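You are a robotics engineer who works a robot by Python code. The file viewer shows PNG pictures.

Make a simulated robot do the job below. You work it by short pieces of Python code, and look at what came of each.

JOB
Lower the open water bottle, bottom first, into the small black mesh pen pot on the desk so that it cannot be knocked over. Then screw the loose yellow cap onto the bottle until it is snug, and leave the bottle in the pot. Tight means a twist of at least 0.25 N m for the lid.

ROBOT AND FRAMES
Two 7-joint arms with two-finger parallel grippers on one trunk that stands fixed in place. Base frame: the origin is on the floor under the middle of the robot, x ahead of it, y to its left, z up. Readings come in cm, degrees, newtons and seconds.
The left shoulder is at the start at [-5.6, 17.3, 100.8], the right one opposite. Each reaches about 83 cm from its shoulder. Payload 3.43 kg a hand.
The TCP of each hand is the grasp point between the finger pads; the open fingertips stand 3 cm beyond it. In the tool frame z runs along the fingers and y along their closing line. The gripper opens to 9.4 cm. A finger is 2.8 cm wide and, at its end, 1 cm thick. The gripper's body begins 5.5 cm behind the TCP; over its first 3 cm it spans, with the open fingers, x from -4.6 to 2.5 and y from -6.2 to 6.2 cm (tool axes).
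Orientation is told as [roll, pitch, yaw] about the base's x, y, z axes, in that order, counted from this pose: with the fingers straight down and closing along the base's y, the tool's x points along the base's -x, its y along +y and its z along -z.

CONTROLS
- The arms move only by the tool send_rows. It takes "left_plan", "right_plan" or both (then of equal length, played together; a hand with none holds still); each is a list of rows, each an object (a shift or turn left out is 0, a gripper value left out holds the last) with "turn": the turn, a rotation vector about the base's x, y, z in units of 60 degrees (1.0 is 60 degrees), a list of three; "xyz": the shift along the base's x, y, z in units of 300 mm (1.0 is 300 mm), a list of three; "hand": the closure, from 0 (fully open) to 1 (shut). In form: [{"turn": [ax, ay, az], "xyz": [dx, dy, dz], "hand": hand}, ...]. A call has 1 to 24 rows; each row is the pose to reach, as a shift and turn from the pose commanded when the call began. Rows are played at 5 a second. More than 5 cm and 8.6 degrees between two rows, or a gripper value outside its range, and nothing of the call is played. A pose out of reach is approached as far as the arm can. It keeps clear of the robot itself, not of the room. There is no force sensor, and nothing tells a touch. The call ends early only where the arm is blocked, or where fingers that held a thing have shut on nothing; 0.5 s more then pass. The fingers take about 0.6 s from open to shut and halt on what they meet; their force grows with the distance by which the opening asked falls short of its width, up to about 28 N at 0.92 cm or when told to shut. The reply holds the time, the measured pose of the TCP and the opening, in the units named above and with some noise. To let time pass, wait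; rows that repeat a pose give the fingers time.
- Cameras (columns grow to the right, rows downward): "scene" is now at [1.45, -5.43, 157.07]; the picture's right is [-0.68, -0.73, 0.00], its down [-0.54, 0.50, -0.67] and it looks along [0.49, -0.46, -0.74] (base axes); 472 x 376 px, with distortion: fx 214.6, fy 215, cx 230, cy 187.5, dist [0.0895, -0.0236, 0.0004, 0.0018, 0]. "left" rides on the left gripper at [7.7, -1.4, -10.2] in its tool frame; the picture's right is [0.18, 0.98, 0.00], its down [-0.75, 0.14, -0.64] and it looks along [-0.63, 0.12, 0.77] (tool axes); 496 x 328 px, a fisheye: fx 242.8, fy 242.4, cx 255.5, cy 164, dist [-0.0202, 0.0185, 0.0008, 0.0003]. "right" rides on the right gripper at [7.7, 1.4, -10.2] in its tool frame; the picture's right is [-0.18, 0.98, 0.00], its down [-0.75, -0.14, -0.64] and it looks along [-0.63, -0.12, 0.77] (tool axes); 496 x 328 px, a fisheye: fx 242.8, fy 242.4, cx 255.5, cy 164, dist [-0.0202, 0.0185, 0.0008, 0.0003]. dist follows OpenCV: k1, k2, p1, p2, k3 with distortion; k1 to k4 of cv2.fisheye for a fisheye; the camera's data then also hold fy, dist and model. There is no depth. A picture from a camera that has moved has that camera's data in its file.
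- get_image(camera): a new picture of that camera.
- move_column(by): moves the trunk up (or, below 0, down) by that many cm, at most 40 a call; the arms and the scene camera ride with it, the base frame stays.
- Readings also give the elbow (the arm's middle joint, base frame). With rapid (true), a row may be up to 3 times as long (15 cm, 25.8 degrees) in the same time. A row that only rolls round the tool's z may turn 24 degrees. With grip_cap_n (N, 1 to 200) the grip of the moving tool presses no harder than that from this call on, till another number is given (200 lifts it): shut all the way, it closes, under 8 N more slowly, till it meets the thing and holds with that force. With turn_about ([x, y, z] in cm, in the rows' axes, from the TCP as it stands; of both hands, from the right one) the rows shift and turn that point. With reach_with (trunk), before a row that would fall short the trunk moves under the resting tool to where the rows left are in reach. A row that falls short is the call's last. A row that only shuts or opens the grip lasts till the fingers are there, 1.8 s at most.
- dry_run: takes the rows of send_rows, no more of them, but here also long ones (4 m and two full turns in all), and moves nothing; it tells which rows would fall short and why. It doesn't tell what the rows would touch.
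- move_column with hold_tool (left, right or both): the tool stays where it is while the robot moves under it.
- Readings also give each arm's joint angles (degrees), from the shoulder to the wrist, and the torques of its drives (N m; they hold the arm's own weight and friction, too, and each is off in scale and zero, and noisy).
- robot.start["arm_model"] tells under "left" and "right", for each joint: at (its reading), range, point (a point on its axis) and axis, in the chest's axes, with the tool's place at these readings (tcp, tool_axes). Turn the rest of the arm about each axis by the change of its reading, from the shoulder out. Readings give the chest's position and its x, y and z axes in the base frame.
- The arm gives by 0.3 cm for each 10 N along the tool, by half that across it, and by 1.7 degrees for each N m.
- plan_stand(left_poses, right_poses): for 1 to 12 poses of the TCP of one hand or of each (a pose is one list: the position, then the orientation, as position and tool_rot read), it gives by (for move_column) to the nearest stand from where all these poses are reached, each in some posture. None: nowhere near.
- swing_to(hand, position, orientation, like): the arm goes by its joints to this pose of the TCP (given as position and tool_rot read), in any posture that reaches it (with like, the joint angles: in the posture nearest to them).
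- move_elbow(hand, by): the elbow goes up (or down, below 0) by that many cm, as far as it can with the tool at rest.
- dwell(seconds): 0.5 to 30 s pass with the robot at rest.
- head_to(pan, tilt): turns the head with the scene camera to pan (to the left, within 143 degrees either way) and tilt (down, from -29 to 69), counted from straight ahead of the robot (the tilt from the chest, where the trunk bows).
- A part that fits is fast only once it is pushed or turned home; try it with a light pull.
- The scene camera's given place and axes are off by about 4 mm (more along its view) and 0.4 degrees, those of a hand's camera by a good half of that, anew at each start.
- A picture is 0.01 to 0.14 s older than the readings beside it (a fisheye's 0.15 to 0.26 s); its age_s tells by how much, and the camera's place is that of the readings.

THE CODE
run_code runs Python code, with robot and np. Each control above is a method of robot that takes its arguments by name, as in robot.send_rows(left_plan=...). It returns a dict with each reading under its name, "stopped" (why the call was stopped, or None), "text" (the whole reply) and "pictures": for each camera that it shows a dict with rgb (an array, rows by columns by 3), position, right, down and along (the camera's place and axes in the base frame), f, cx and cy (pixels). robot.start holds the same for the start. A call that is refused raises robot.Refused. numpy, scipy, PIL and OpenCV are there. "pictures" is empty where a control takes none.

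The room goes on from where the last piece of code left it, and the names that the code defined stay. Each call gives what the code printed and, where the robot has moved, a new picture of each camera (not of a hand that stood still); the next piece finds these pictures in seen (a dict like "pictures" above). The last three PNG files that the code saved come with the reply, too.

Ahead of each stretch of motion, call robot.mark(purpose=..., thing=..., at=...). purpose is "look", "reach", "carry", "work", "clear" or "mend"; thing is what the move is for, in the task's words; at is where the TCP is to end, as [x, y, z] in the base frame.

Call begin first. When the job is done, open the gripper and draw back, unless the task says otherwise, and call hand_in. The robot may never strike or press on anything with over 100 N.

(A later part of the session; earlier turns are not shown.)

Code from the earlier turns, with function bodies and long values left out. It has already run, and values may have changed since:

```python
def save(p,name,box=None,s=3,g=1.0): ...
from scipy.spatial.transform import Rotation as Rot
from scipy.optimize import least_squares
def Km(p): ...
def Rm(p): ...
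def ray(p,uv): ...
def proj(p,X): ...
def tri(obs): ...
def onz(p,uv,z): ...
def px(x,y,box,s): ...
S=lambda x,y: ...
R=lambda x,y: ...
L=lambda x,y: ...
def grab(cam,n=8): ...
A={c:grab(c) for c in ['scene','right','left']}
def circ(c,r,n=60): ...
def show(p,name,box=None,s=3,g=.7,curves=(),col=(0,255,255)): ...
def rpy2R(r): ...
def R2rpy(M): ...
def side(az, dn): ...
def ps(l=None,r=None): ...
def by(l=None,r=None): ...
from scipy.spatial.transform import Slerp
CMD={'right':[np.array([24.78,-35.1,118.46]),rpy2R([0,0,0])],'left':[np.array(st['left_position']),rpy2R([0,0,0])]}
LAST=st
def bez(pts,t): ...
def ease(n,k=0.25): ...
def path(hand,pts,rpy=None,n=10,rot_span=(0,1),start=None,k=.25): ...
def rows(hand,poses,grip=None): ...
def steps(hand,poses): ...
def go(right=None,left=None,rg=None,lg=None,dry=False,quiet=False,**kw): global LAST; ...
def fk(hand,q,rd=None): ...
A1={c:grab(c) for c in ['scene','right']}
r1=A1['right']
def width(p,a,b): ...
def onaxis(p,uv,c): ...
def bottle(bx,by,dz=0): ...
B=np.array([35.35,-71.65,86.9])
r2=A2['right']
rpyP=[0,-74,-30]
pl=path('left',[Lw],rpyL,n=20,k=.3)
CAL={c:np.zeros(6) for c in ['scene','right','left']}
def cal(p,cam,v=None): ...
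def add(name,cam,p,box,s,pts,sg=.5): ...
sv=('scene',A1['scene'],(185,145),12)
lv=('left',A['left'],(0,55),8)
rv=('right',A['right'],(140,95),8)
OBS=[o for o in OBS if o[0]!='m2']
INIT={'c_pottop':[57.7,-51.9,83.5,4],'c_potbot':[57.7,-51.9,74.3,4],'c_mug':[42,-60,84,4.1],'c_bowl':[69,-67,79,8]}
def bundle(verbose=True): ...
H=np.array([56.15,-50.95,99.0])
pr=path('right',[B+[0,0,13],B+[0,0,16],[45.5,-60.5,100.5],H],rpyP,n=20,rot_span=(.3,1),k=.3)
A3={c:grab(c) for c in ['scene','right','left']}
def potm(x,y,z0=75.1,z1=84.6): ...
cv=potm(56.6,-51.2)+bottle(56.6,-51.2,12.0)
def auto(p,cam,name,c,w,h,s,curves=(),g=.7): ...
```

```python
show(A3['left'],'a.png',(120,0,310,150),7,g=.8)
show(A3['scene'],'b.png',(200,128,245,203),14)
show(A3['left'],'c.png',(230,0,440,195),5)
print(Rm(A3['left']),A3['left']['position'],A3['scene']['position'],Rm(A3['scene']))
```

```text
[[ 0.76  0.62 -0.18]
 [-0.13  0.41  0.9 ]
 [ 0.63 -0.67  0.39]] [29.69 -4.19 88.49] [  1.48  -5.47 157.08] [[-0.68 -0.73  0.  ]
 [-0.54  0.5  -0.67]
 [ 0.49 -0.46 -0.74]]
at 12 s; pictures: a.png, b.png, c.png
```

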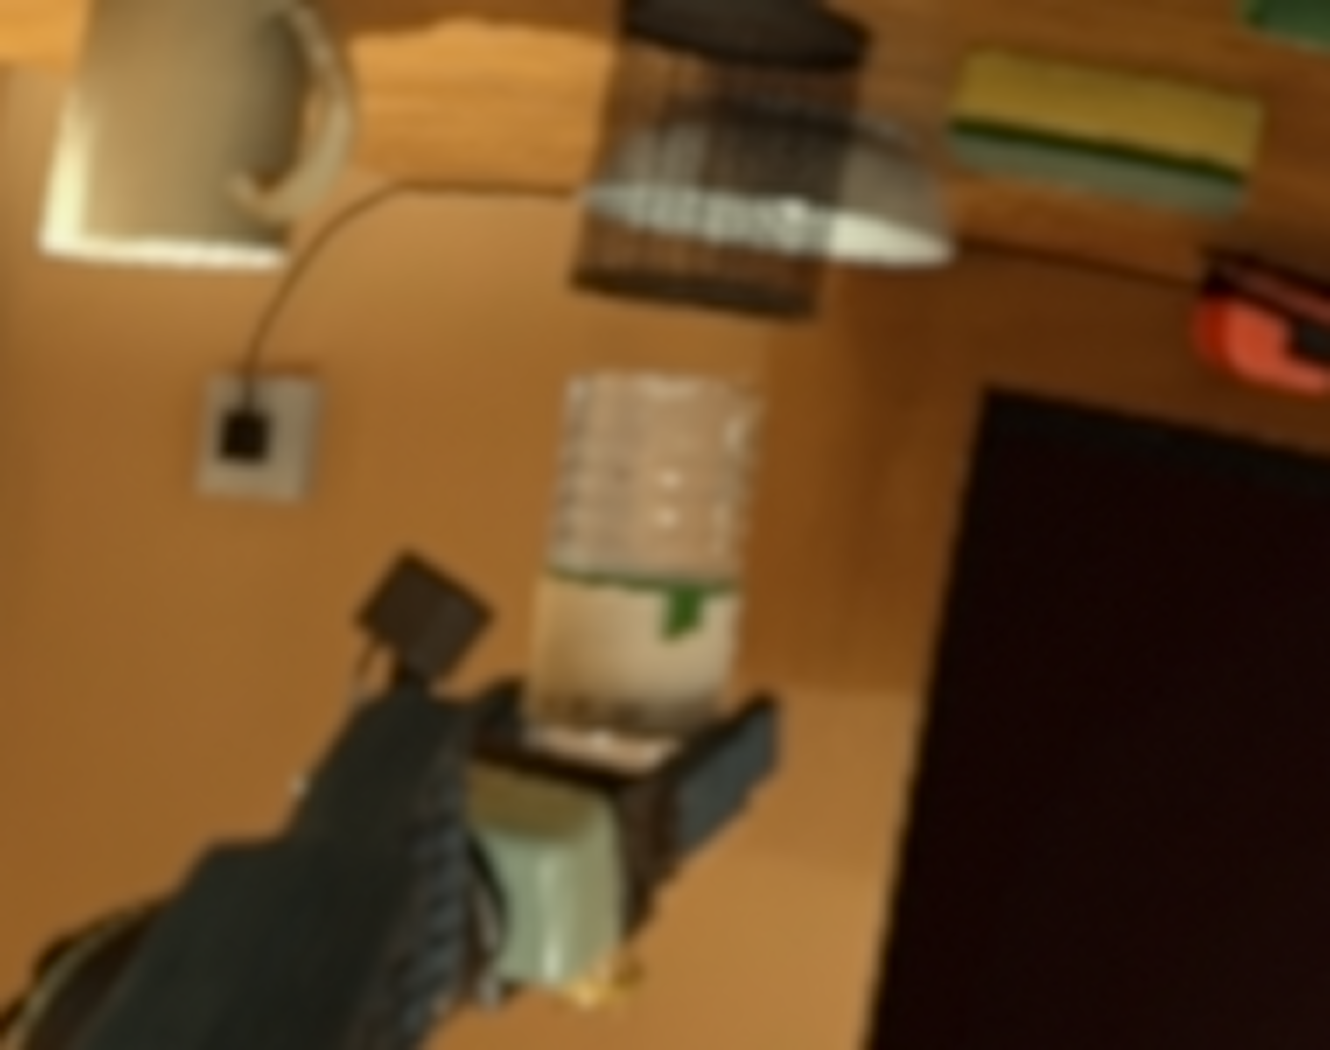

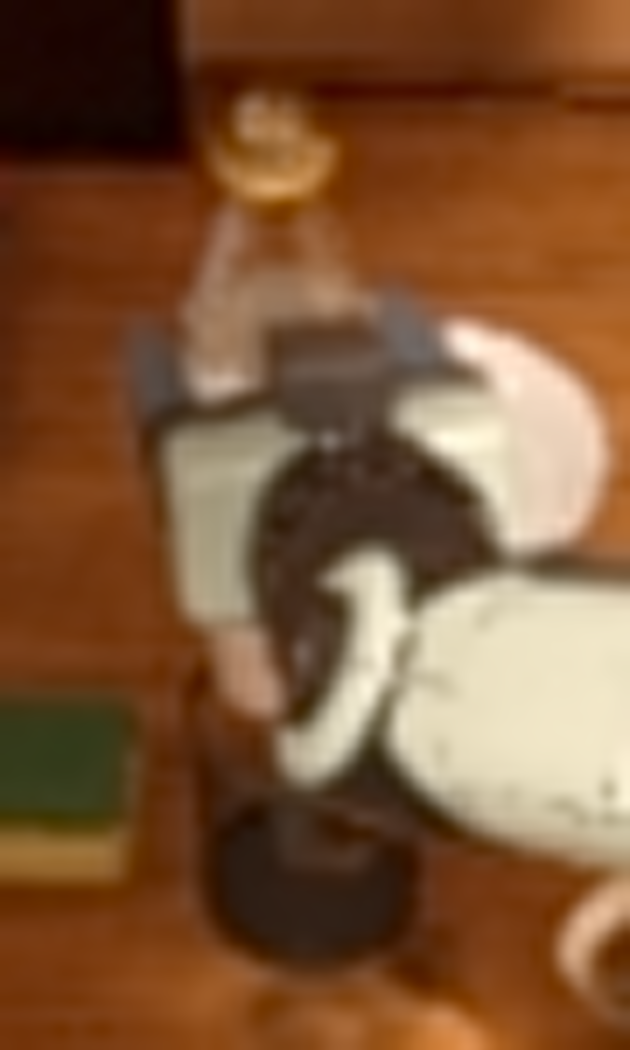

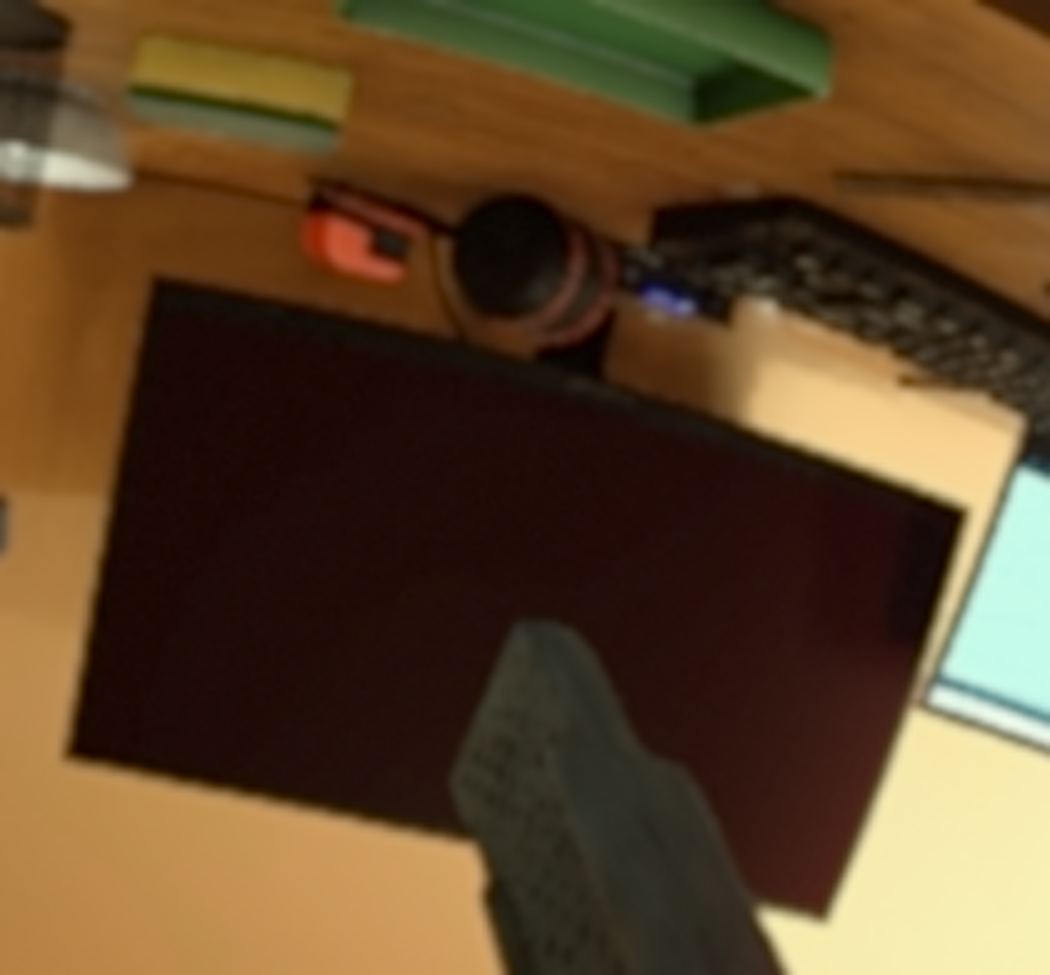

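```python
l3=('left',A3['left'],(120,0),7)
add('c_pottop',*l3,[(571,285),(816,317),(695,309),(695,286)])
add('c_potbot',*l3,[(624,18),(869,45),(750,63),(830,69)])
add('c_mug',*l3,[(39,246),(288,262),(160,266)])
add('c_bowl',*l3,[(953,250),(580,196),(870,264),(880,219)])
add('mon',*l3,[(984,384)]);add('montop','left',A3['left'],(230,0),5,[(67,757)])
add('sp2',*l3,[(1232,219)],1);add('sp3',*l3,[(1252,186)],1)
add('mon2','left',A3['left'],(230,0),5,[(828,921)]);add('mon2','scene',A3['scene'],(0,0),1,[(61,63.3)],1);add('mon2','right',A3['right'],(0,0),1,[(458,133)],1)
bundle()
l=cal(A3['left'],'left');s=cal(A3['scene'],'scene');r=cal(A3['right'],'right')
f=lambda a,b:width(l,px(*a,(120,0),7),px(*b,(120,0),7))
print('pot',f((571,280),(817,310)),f((622,25),(868,50)),'bottle',f((565,400),(762,425)),f((540,580),(745,608)),f((527,680),(730,700)))
a,b=width(r,px(98,335,(160,20),6),px(842,170,(160,20),6)),width(r,px(215,810,(160,20),6),px(928,680,(160,20),6))
for w in (a,b):
    print(w,[r['position'][:2]+rr/w[1]*np.array([np.cos(np.radians(w[0])),np.sin(np.radians(w[0]))]) for rr in (3.2,3.3)])
print('ring',onz(s,px(272,152,(200,128),14),94.85+12.22))
for c in [(56.6,-51.2),(56.28,-50.91),INIT['c_pottop'][:2]]:
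    d=np.array(c)-l['position'][:2];print(c,np.degrees(np.arctan2(d[1],d[0])),np.linalg.norm(d))
print('z bottom',onaxis(l,px(665,376,(120,0),7),(56.4,-51)),onaxis(l,px(745,372,(120,0),7),(56.4,-51)),'tip',onaxis(l,px(768,690,(120,0),7),(60.5,-49)))
```

```text
scene [-0.08  0.16  0.45 -0.23  0.12 -0.23] [0.33 0.33 0.38 0.2  0.2  0.19]
right [ 0.12 -0.09 -0.39 -0.01  0.07  0.14] [0.18 0.13 0.11 0.11 0.12 0.16]
left [-0.12 -0.01 -0.72  0.15  0.09  0.17] [0.17 0.17 0.16 0.15 0.15 0.1 ]
c_pottop [ 56.53 -51.11  84.36   3.84] [0.15 0.21 0.16 0.05]
c_potbot [ 56.5  -51.04  75.61   4.06] [0.18 0.23 0.18 0.06]
c_mug [ 41.68 -59.02  84.48   4.04] [0.12 0.19 0.13 0.06]
c_bowl [ 68.41 -66.58  79.42   8.14] [0.25 0.31 0.19 0.09]
cap [ 50.18 -32.85  76.11] [0.27 0.23 0.39]
m1 [ 38.39 -40.55  75.01] [0.18 0.25 0.37]
sp1 [ 65.63 -50.48  78.18] [0.42 0.34 0.42]
sp2 [ 72.4  -44.54  77.73] [0.36 0.28 0.31]
sp3 [ 68.02 -40.14  77.82] [0.33 0.25 0.29]
ring [ 35.31 -71.4   94.75] [0.12 0.21 0.14]
corner [ 13.8  -55.66  77.23] [0.17 0.68 1.34]
mon [ 83.23 -68.23  84.34] [0.53 0.56 0.28]
montop [ 83.38 -68.44 119.88] [0.37 0.29 0.27]
mon2 [127.32 -22.99 119.7 ] [0.81 0.34 0.32]
cost 41.819725711727294 164 64
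big ('c_pottop', 'left', 912) [ 0.17  0.09  0.48  0.32  1.08 -0.44]
big ('c_potbot', 'left', 912) [-0.21 -0.25 -0.06 -0.62 -1.07 -0.92]
big ('c_potbot', 'right', 304) [-0.48  1.28  0.25 -0.16  0.35]
big ('c_mug', 'right', 608) [1.46 0.59 2.02]
big ('mon', 'left', 912) [-0.4  -1.09]
big ('c_potbot', 'left', 128) [ 1.05 -0.17  0.19  0.05]
big ('sp3', 'left', 128) [-1.2  -0.25]
pot (np.float64(-59.98949283643155), np.float64(0.07059290921586887)) (np.float64(-59.91338436179705), np.float64(0.06987978083602116)) bottle (np.float64(-60.328049209124735), np.float64(0.05704004848903519)) (np.float64(-60.089287692371904), np.float64(0.06049730432829119)) (np.float64(-60.10038708635742), np.float64(0.06034389950755441))
(np.float64(-36.61914913534729), np.float64(0.25170394336191393)) [array([ 56.64, -50.93]), array([ 56.96, -51.17])]
(np.float64(-36.408317645495096), np.float64(0.25868258572631986)) [array([ 56.4 , -50.69]), array([ 56.71, -50.92])]
ring [ 56.21 -50.35 107.07]
(56.6, -51.2) -59.92654151312798 54.78153189716512
(56.28, -50.91) -60.06522334272533 54.37037473461561
[np.float64(56.52936436222956), np.float64(-51.11466105661583)] -59.9457853986473 54.67228783660937
z bottom (np.float64(86.97), np.float64(0.45)) (np.float64(86.5), np.float64(1.99)) tip (np.float64(96.66), np.float64(0.16))
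at 12 s; pictures: none, as the robot has not moved
```

```python
robot.mark(purpose='carry',thing='open water bottle',at=[56.3,-50.9,87.5])
p=path('right',[[56.3,-50.9,98.2],[56.3,-50.9,97],[56.3,-50.9,94.8]],None,n=7,k=.3)
o=go(right=p,quiet=True);print(o['right_position'],o['right_tool_rot'],o['right_opening'],o['right_joint torques'])
A4={c:grab(c,4) for c in ['scene','right','left']}
show(A4['left'],'a.png',(120,0,310,150),7,g=.8)
```

```text
[56.14, -50.97, 94.62] [0.4, -74.0, -30.2] 6.61 [-3.49, -15.6, 3.51, -6.82, -0.53, -1.14, 0.06]
at 14 s; pictures: scene, right, a.png
```

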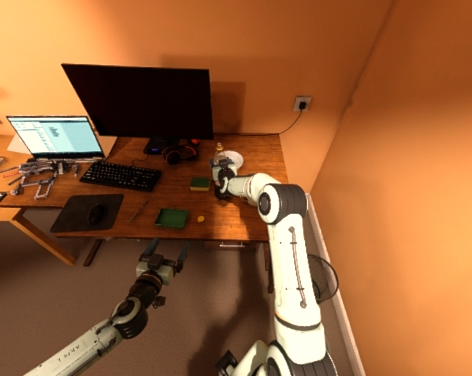

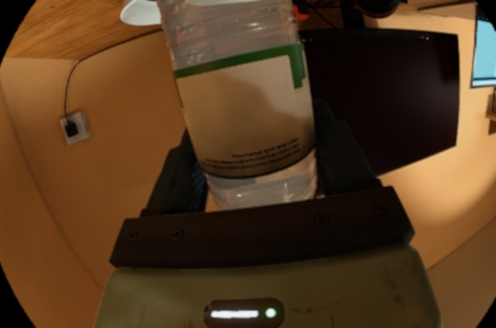

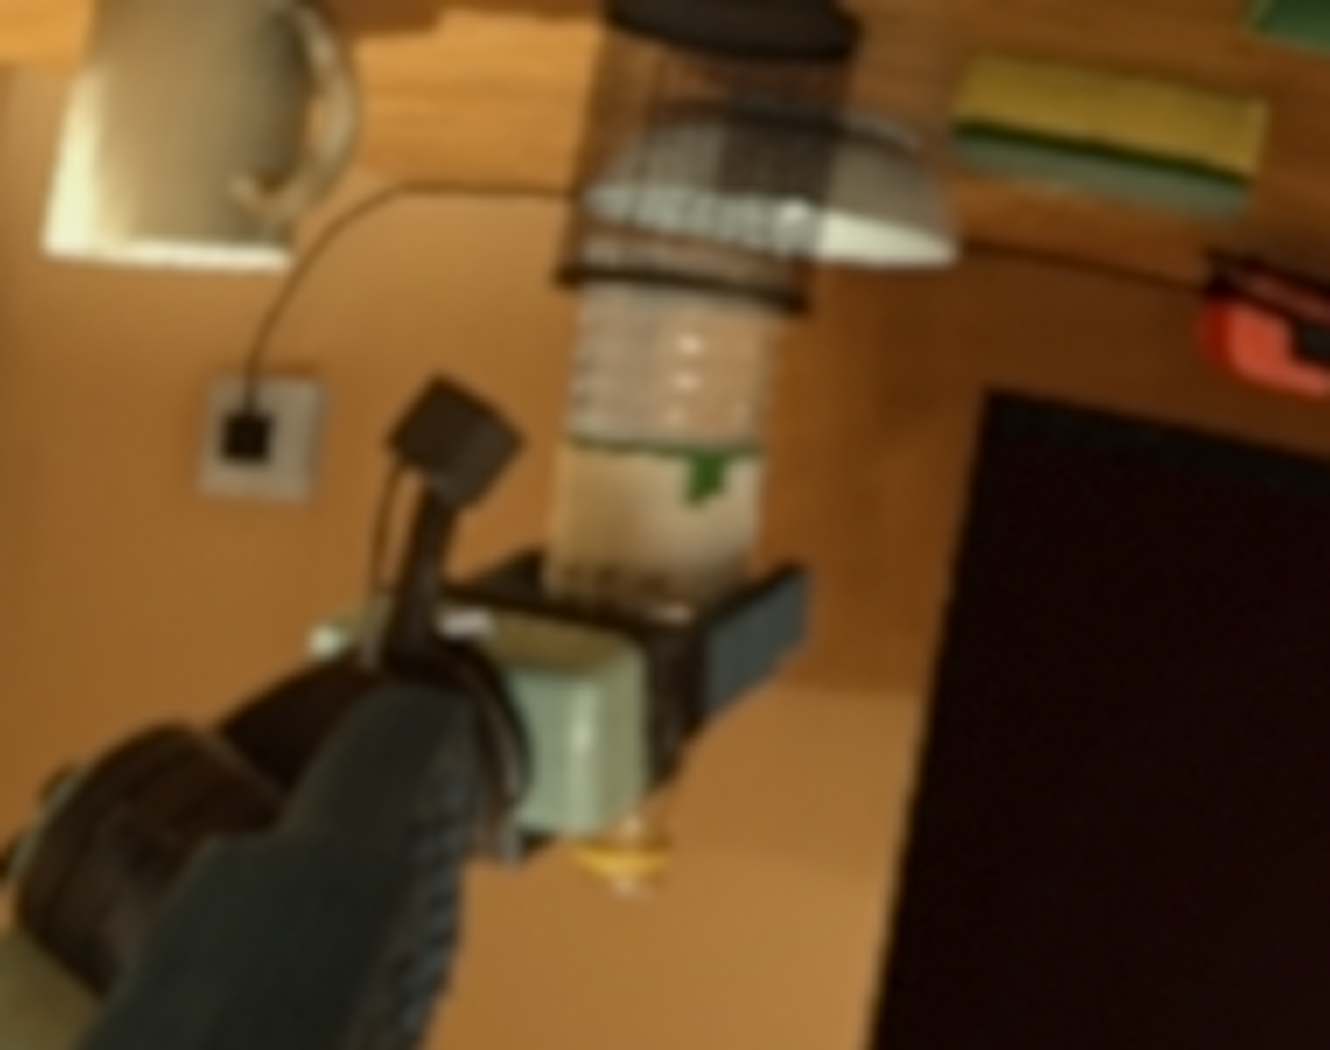

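```python
show(A4['right'],'a.png',(150,0,340,215),5)
show(A4['scene'],'b.png',(200,128,245,203),14)
l=cal(A4['left'],'left');s=cal(A4['scene'],'scene');r=cal(A4['right'],'right')
f=lambda a,b:width(l,px(*a,(120,0),7),px(*b,(120,0),7))
print('pot',f((556,278),(808,306)),f((607,15),(858,40)),'bottle',f((578,305),(775,330)),f((558,455),(764,480)),f((547,540),(752,565)),'ring',f((575,858),(672,862)))
print(tri([(l,px(624,858,(120,0),7)),(s,np.array([219.3,146.]))]))
```

```text
pot (np.float64(-60.444456679725924), np.float64(0.07218030164144679)) (np.float64(-60.43386954817971), np.float64(0.07127179185560972)) bottle (np.float64(-60.4764172291348), np.float64(0.05667994820345231)) (np.float64(-60.16684024334684), np.float64(0.059862058993691354)) (np.float64(-60.108666819370804), np.float64(0.06008500174262061)) ring (np.float64(-59.54299661651035), np.float64(0.0294441120853262))
(array([ 56.84, -50.87, 102.83]), [array([0.1, 0. ]), array([0., 0.])])
at 14 s; pictures: a.png, b.png
```

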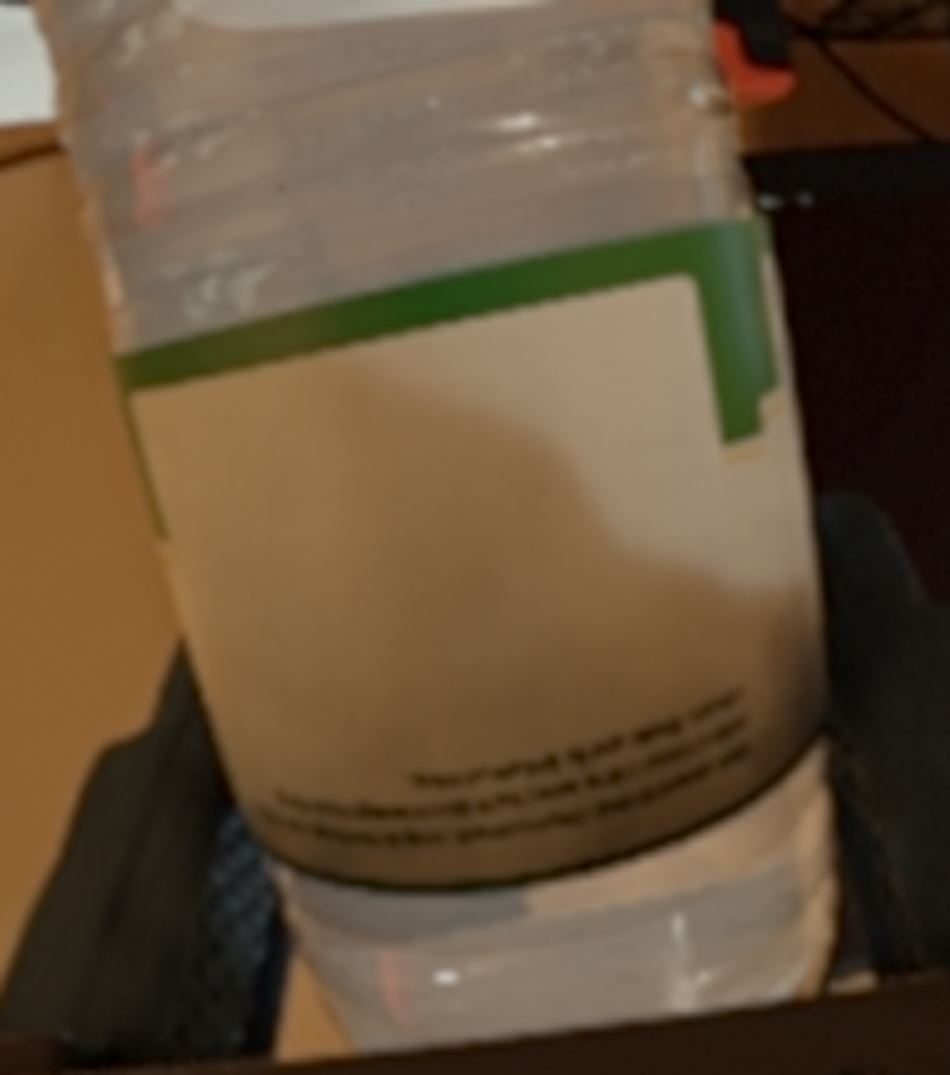

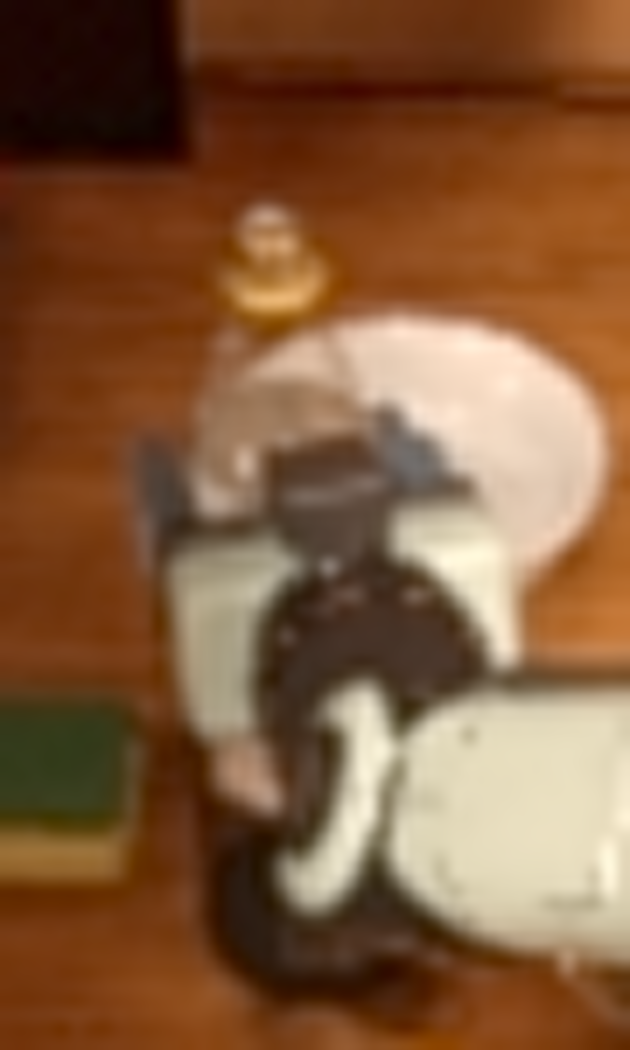

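```python
def cyl_res(p,uv,kind,x,rad,hl=4.95):
    c=x[:3];a=np.array([np.tan(np.radians(x[3])),np.tan(np.radians(x[4])),1]);a/=np.linalg.norm(a)
    d=ray(p,uv);o=p['position']
    if kind=='sil':
        n=np.cross(d,a);return abs((c-o)@n)/np.linalg.norm(n)-rad
    dp=d-(d@a)*a;op=(o-c)-((o-c)@a)*a
    A_=dp@dp;B_=op@dp;C_=op@op-rad**2;t=(-B_-np.sqrt(max(B_*B_-A_*C_,0)))/A_
    return (o+t*d-c)@a-(0 if kind=='top' else -hl)
def fitb(obs,x0,rad=3.28):
    s=least_squares(lambda x:[cyl_res(p,uv,k,x,rad,x[5]) for p,uv,k in obs],list(x0)+[0,0,4.95]);return s.x,np.abs(s.fun).max()
def mk(p,box,sc,**kw): return [(p,px(x,y,box,sc),k) for k,v in kw.items() for x,y in v]
o4=mk(r,(150,0),5,sil=[(115,375),(160,545),(195,665),(235,785),(768,230),(797,400),(815,520),(828,690)],top=[(300,868),(430,891),(560,876),(700,828),(800,762)],bot=[(160,347),(300,314),(450,277),(600,242),(720,220)])
print('now',fitb(o4,[56,-51,94]),LAST['right_position'])
o3=mk(cal(A3['right'],'right'),(160,20),6,sil=[(86,305),(137,520),(167,630),(215,800),(835,145),(872,340),(905,500),(928,680)],top=[(280,888),(420,913),(600,895),(760,840),(890,765)],bot=[(140,262),(300,212),(450,175),(600,143),(760,126)])
print('before',fitb(o3,[56,-51,98]))
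print('pot bottom now',onz(s,px(318,905,(200,128),14),75.5),onz(cal(A3['scene'],'scene'),px(308,880,(200,128),14),75.5))
```

```text
now (array([ 56.7 , -50.82,  94.17,   4.75,  -1.98,   5.07]), np.float64(0.044747142382434824)) [56.14, -50.97, 94.62]
before (array([ 56.8 , -50.95,  98.49,   0.86,   1.06,   5.09]), np.float64(0.04888500682279473))
pot bottom now [ 55.56 -50.49  75.5 ] [ 56.68 -51.03  75.5 ]
at 14 s; pictures: none, as the robot has not moved
```

```python
robot.mark(purpose='carry',thing='open water bottle',at=[55.15,-50.52,87.55])
rpyP=[0,-79,-30]
p0,M0=CMD['right'];sl=Slerp([0,1],Rot.from_matrix([M0,rpy2R(rpyP)]))
p=[]
for i,e in enumerate(ease(12,.35)):
    u=min(1,(i+1)/4);u=u*u*(3-2*u)
    q=p0+u*(np.array([55.15,-50.52,p0[2]])-p0);q[2]=p0[2]+e*(87.55-p0[2]);p.append((q,sl(u).as_matrix()))
o=go(right=p,quiet=True,grip_cap_n=27);print(o['right_position'],o['right_tool_rot'],o['right_opening'],o['right_joint torques'])
A5={c:grab(c,4) for c in ['scene','right','left']}
show(A5['left'],'a.png',(120,0,310,150),7,g=.8)
show(A5['right'],'b.png',(110,0,380,215),4)
```

```text
[55.19, -50.53, 87.41] [-0.1, -79.0, -29.8] 6.56 [-3.5, -15.57, 4.38, -6.5, -0.69, -1.28, 0.11]
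at 17 s; pictures: scene, right, a.png, b.png
```

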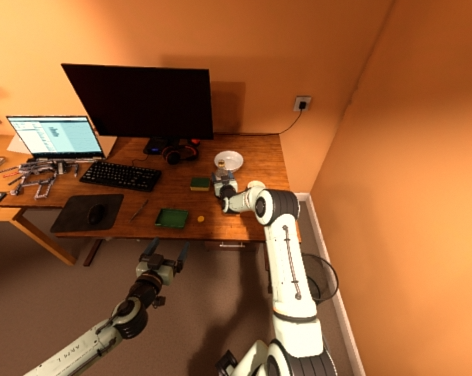

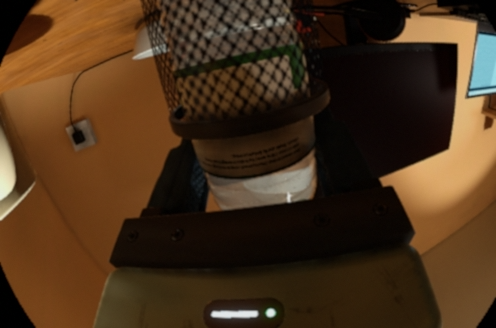

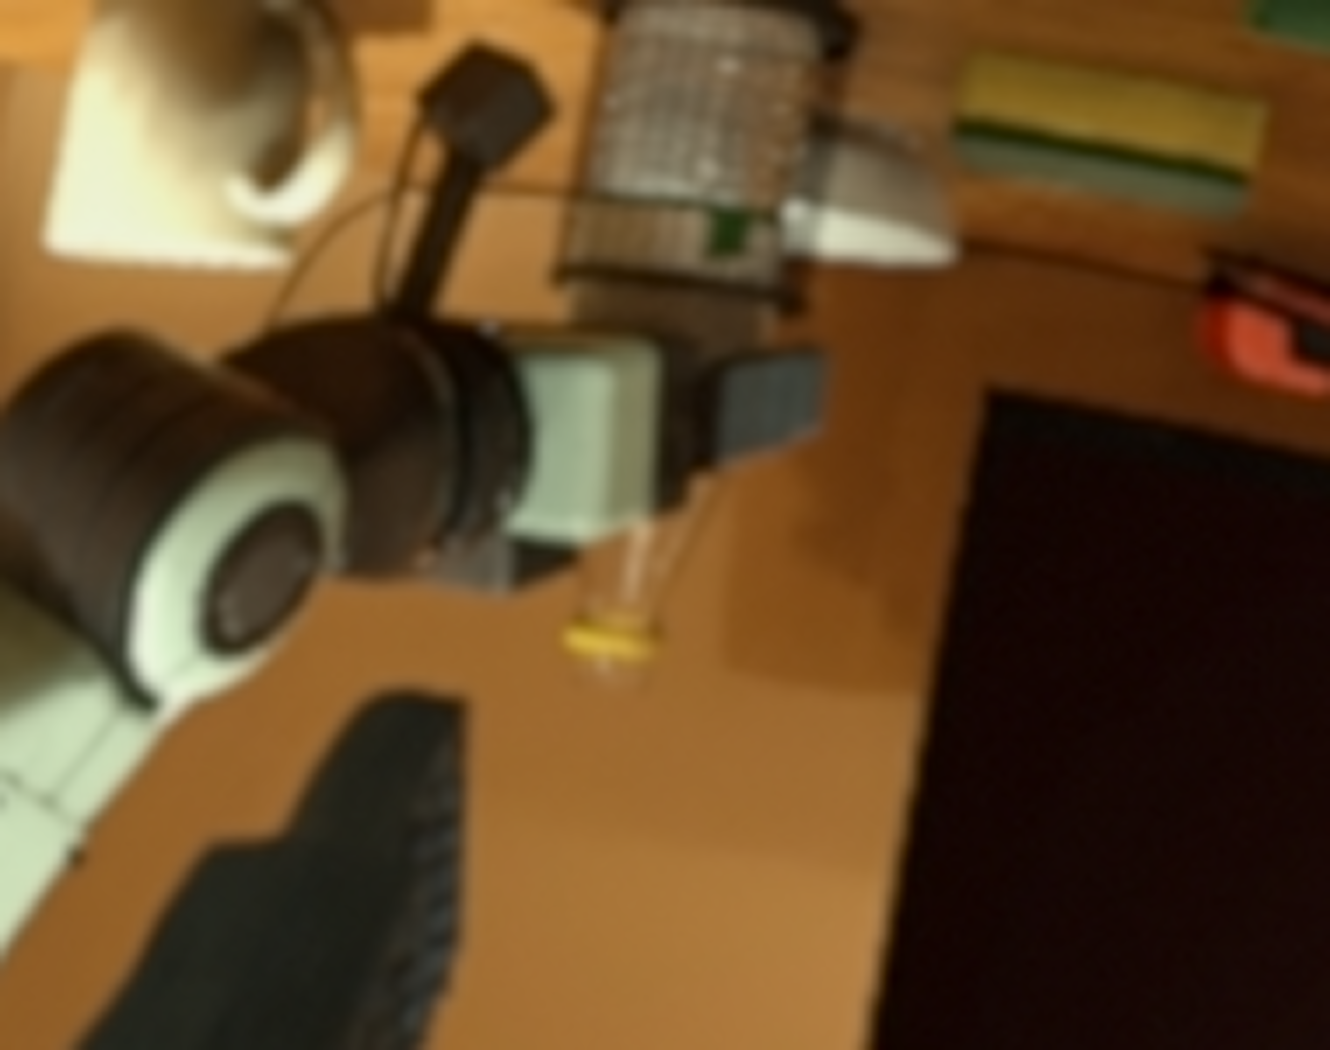

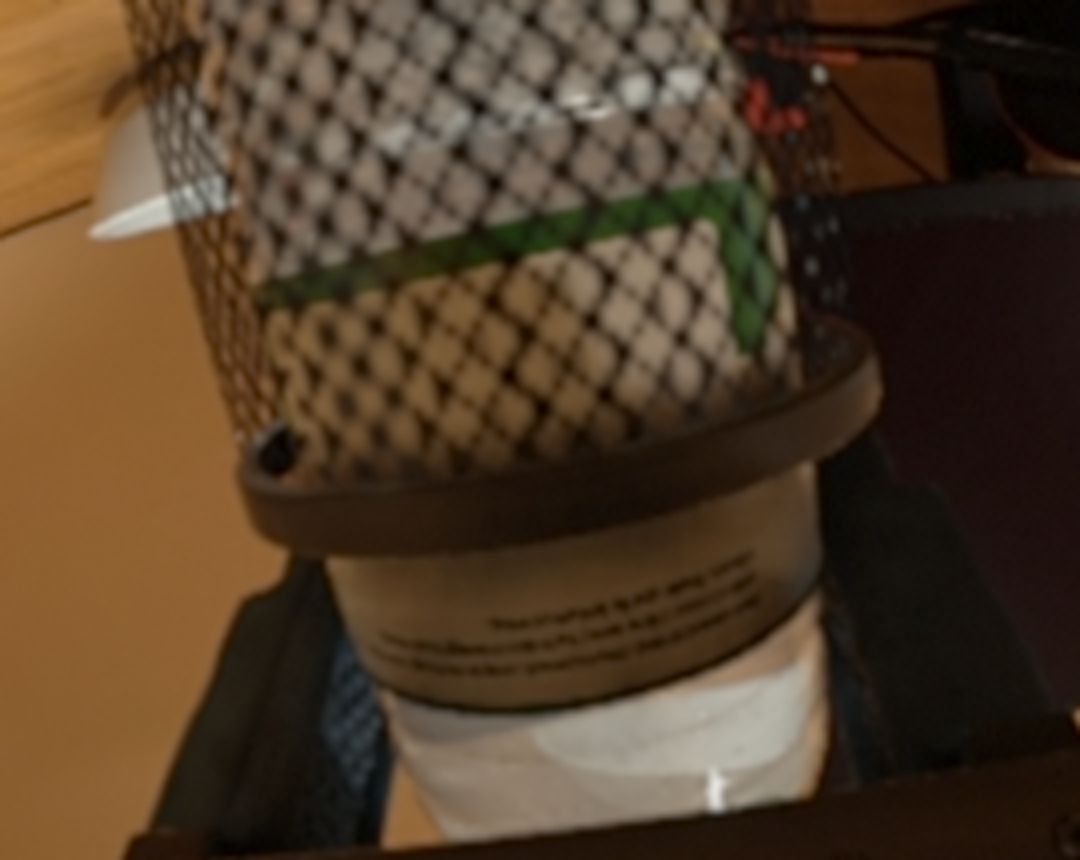

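```python
robot.mark(purpose='carry',thing='water bottle in the pen pot',at=[39.9,-41.65,87.0])
p=path('right',[[39.9,-41.65,87.4]],None,n=16,k=.35)
go(right=p,dry=True)
o=go(right=p,quiet=True);print(o['right_position'],o['right_tool_rot'],o['right_opening'],o['right_joint torques'],o['right_joint angles'])
A6={c:grab(c,4) for c in ['scene','right','left']}
show(A6['left'],'a.png',(60,0,250,150),7,g=.8)
show(A6['right'],'b.png',(110,0,380,215),4)
show(A6['scene'],'c.png',(170,150,290,250),9)
```

```text
[(np.float64(1.4758118347973046), np.float64(1.0199935296336357e-14))]
every row is in reach
[39.88, -41.63, 87.43] [-0.1, -79.1, -29.8] 6.56 [-2.67, -11.62, 3.54, -3.57, -0.73, -1.34, 0.11] [34.0, 29.7, 7.2, 129.8, 1.0, -75.3, -17.4]
at 20 s; pictures: scene, right, a.png, b.png, c.png
```

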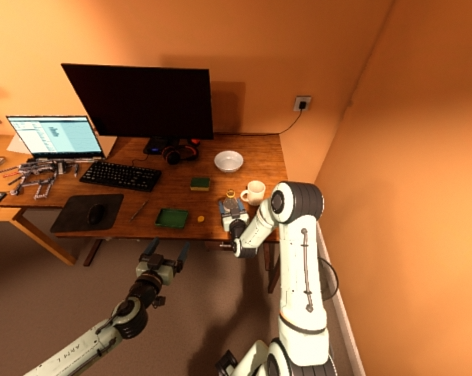

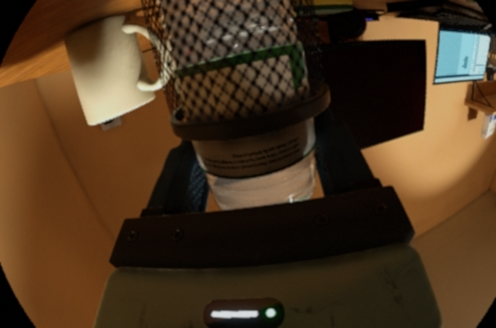

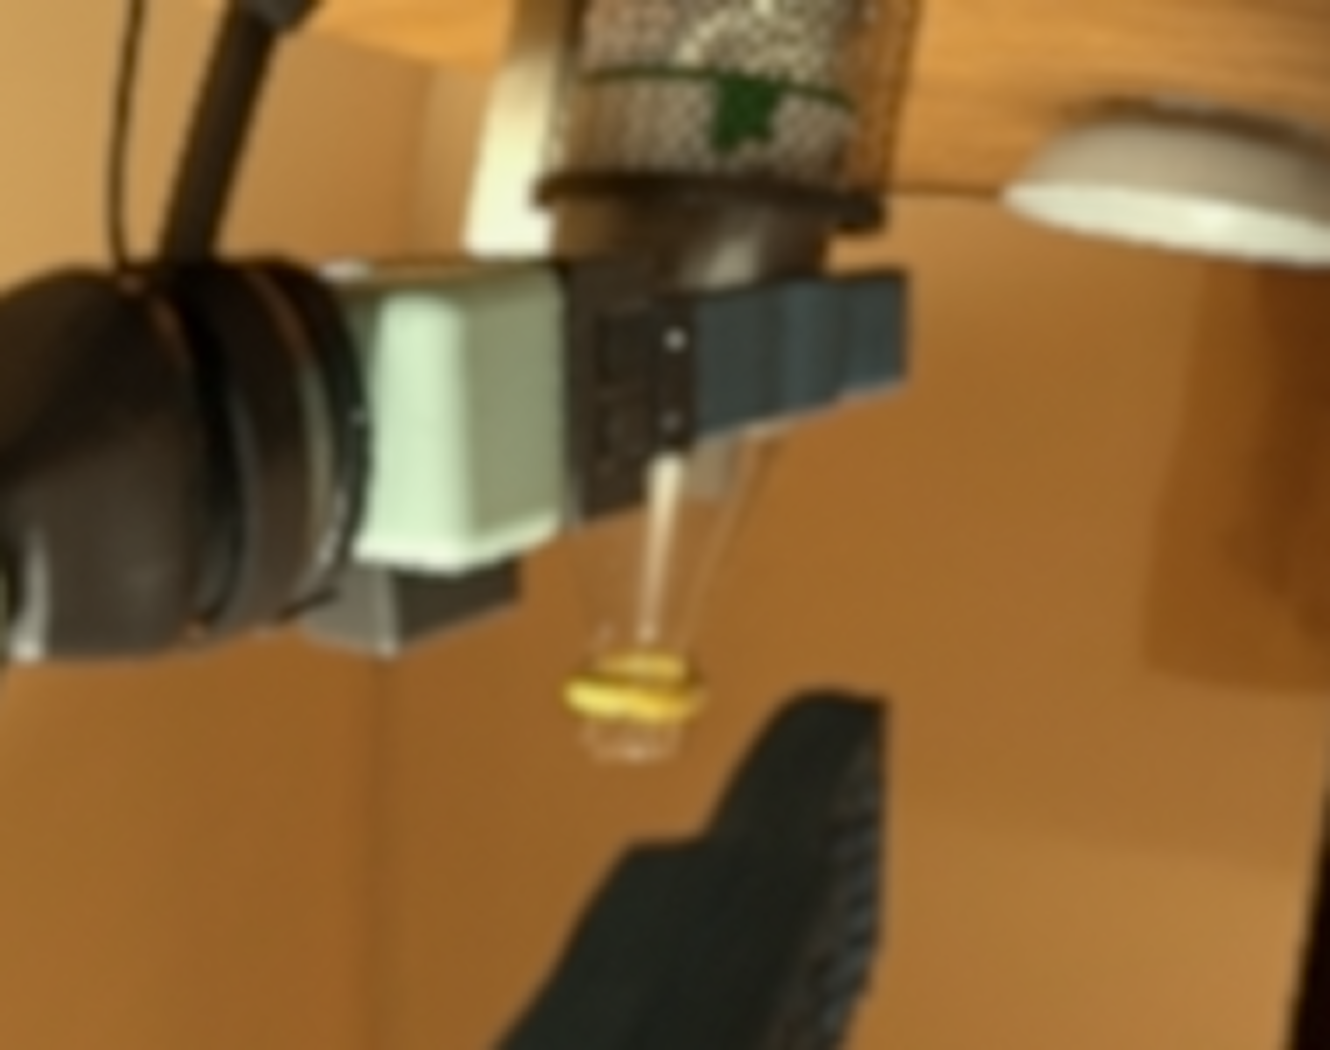

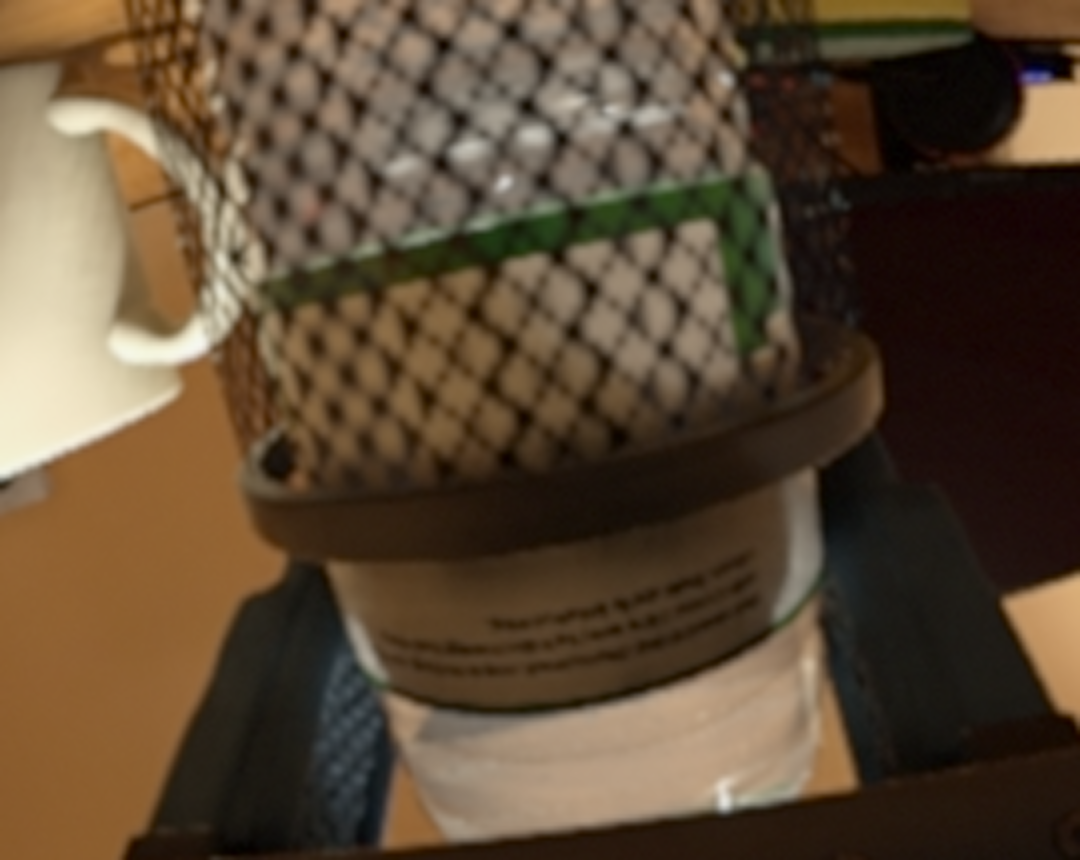

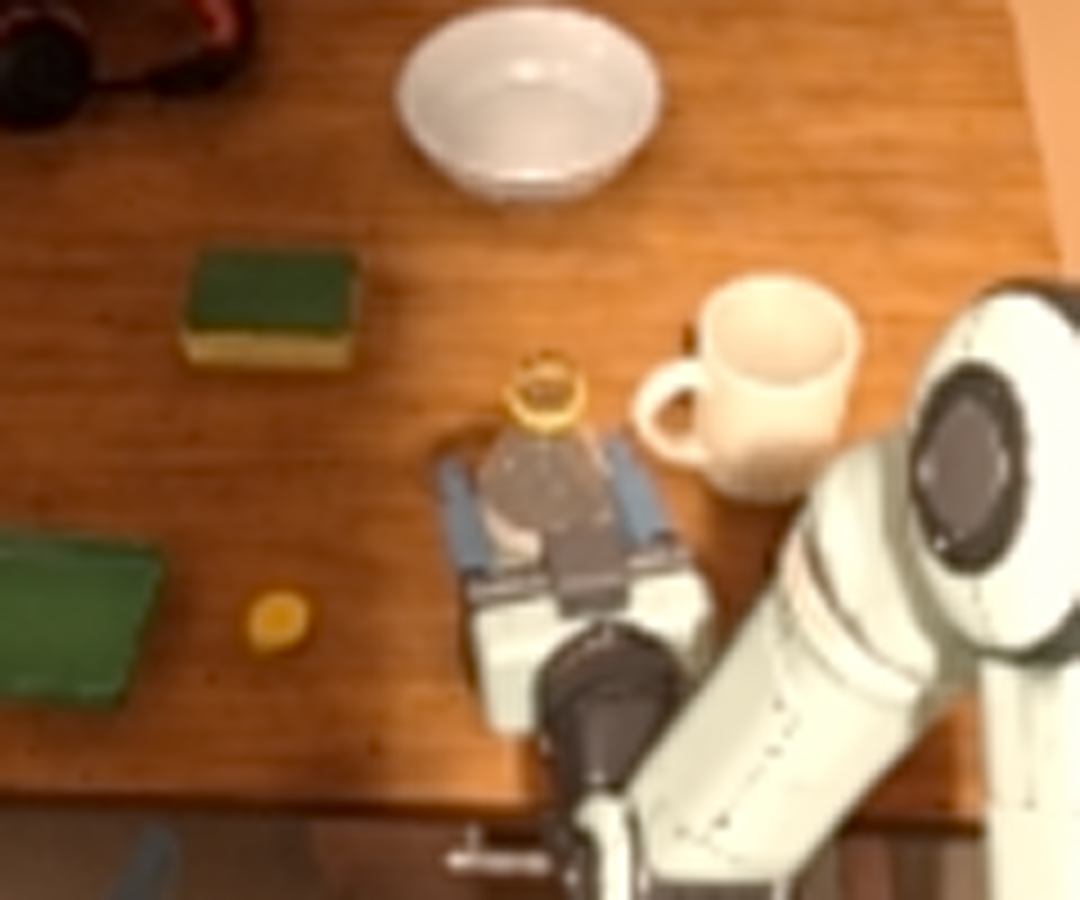

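```python
def boxpts(x,y,z,d=.8):
    g=[np.linspace(a,b,max(2,int((b-a)/d)+1)) for a,b in (x,y,z)];return np.stack(np.meshgrid(*g),-1).reshape(-1,3)
def handpts(op,side=1):
    h=op/2
    return np.r_[boxpts((-1.4,1.4),(h,h+1.5),(-5.5,3)),boxpts((-1.4,1.4),(-h-1.5,-h),(-5.5,3)),boxpts((-4.6,2.8),(-6.2,6.2),(-11,-5.5)),boxpts((-4.5,4.5),(-4.5,4.5),(-24,-11),1.5),boxpts((5.3,10.2),(side*1.4-2.2,side*1.4+2.2),(-14,-8.5))]
def clear(poses,c,op,side=1):
    out=[]
    for i,(p,M) in enumerate(poses):
        X=handpts(op[i] if hasattr(op,'__len__') else op,side)@M.T+p
        rr=np.interp(X[:,2],[75,84.6,84.7,89.3,94,96.6],[4.1,4.1,3.3,3.3,1.7,1.7])
        dr=np.hypot(X[:,0]-c[0],X[:,1]-c[1])-rr;dz=X[:,2]-96.6
        out.append(np.where(dz>0,np.hypot(np.maximum(dr,0),dz),dr).min())
    return np.array(out)
Wb=np.array([40.45,-41.5])
def ori(pitch,roll,az=-30): return rpy2R([0,pitch,az])@Rot.from_euler('z',-roll,degrees=True).as_matrix()
S0=np.array([39.9,-41.65,86.95]);fw=np.array([.866,-.5,0]);lf=np.array([.5,.866,0]);up=np.array([0,0,1.])
S1=S0-6*fw+9.5*up
seg1=[(bez([S0,S0-3*fw+2*up,S1],e),ori(-79+22*e**1.5,0)) for e in ease(7,.3)]
CAPH=np.array([50.2,-32.85,83.5])
seg2=[(bez([S1,S1+4*up+5*lf-1*fw,CAPH+16*up-1*fw,CAPH+10*up,CAPH],e),ori(-57*max(0,1-e/.8),165*e)) for e in ease(24,.13)]
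print(clear(seg1,Wb,9.4));print(clear(seg2,Wb,9.4))
go(right=[(S0,ori(-79,0))]+seg1,dry=True)
sv_=CMD['right'];CMD['right']=list(seg1[-1]);print(steps('right',seg2));CMD['right']=sv_
go(right=[seg1[-1]]+seg2[1::2]+[(np.array([50.2,-32.85,78]),ori(0,165)),(np.array([49,-34,99]),ori(0,165)),(np.array([45,-37,103]),ori(0,165)),(np.array([40.45,-41.5,103]),ori(0,170))],dry=True)
XL=handpts(9.4,-1)@CMD['left'][1].T+CMD['left'][0]
from scipy.spatial import cKDTree
T=cKDTree(XL);print([round(T.query(handpts(9.4)@M.T+p)[0].min(),1) for p,M in seg1+seg2])
```

```text
[1.   1.   1.   1.3  2.39 3.38 3.61]
[3.91 3.25 2.23 1.52 1.02 0.8  1.04 1.42 2.79 4.36 5.89 7.2  6.84 6.42
 5.79 5.02 4.3  3.86 3.51 3.34 2.54 2.71 2.73 2.72]
[(np.float64(2.3876262567789395), np.float64(4.960044609770808))]
every row is in reach
(np.float64(1.6110892831655226), np.float64(8.253845016683732))
[(np.float64(21.06567112626607), np.float64(22.00000000000001))]
every row is in reach
[np.float64(11.8), np.float64(11.4), np.float64(11.0), np.float64(10.7), np.float64(10.8), np.float64(11.4), np.float64(11.7), np.float64(11.6), np.float64(11.3), np.float64(11.0), np.float64(10.7), np.float64(10.6), np.float64(10.5), np.float64(10.5), np.float64(10.5), np.float64(10.6), np.float64(10.8), np.float64(11.0), np.float64(11.0), np.float64(11.0), np.float64(11.1), np.float64(11.3), np.float64(11.7), np.float64(12.1), np.float64(12.8), np.float64(13.4), np.float64(14.0), np.float64(14.8), np.float64(15.2), np.float64(14.7), np.float64(14.5)]
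at 20 s; pictures: scene
```

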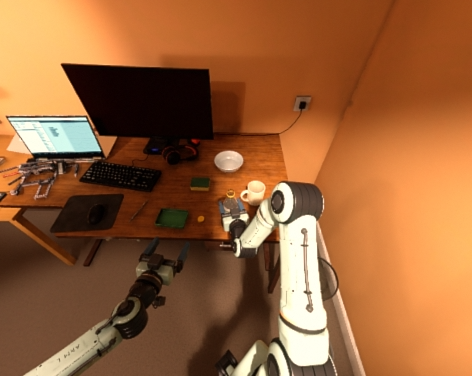

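```python
S1=S0-6*fw+12.5*up
seg1=[(bez([S0,S0-3*fw+3*up,S1],e),ori(-79+22*e**1.5,0)) for e in ease(7,.3)]
seg2=[(bez([S1,S1+3*up+6*lf-1*fw,CAPH+18*up-1*fw,CAPH+11*up,CAPH],e),ori(-57*max(0,1-e/.8),165*e)) for e in ease(24,.13)]
print(clear(seg1,Wb,9.4));print(clear(seg2,Wb,9.4),R2rpy(ori(0,165)))
robot.mark(purpose='carry',thing='open water bottle',at=list(S0))
M=ori(-79,0)
o=go(right=[(S0+[0,0,.2],M),(S0,M)],quiet=True);print(o['right_position'],o['right_tool_rot'],o['right_opening'],o['right_joint torques'])
A7=grab('right',3);show(A7,'b.png',(110,0,380,215),4)
robot.mark(purpose='clear',thing='open water bottle',at=list(S1))
o=go(right=[(S0,M)]+seg1,rg=0)
A8={c:grab(c,6) for c in ['scene','right','left']}
show(A8['left'],'a.png',(60,0,250,150),7,g=.8)
show(A8['scene'],'c.png',(170,150,290,250),9)
```

```text
[1.   1.   1.   1.67 2.93 3.62 4.24]
[4.52 4.28 3.74 3.25 2.96 3.13 3.26 3.45 4.16 5.27 6.57 7.91 7.57 7.07
 6.35 5.5  4.63 3.89 3.53 3.34 2.55 2.71 2.73 2.72] [  0.   0. 135.]
[39.83, -41.64, 87.25] [0.0, -79.1, -29.9] 6.56 [-1.59, -7.85, 2.3, -2.1, -0.43, -0.22, 0.09]
clock: 23.6
left_position: [37.93, -12.98, 93.12]
left_tool_rot: [-0.6, -73.9, -53.2]
left_opening: 9.38
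left_joint angles: [29.6, 68.0, 70.3, 124.9, -163.7, 36.7, 81.9]
left_joint torques: [-4.71, -8.94, 8.71, -0.37, -0.52, -0.17, -0.11]
left_elbow: [22.76, 32.46, 102.91]
right_position: [34.7, -38.32, 99.36]
right_tool_rot: [0.0, -57.0, -30.1]
right_opening: 9.41
right_joint angles: [29.4, -7.6, 11.8, 135.9, 37.0, -26.7, -41.6]
right_joint torques: [-0.78, -6.85, 2.94, -5.35, -0.35, -0.46, 0.08]
right_elbow: [-1.34, -27.6, 131.35]
right joints allow a turn about the tool's z of: [220.0, -260.0]
trunk travel left (down, up): [-28.4, 5.1]
chest position: [-8.67, 0.1, 101.22]
chest axes: [[0.9902, 0.0, -0.1395], [0.0, 1.0, 0.0], [0.1395, 0.0, 0.9902]]
head pan, tilt: [-42.8, 47.7]
at 24 s; pictures: scene, right, b.png, a.png, c.png
```

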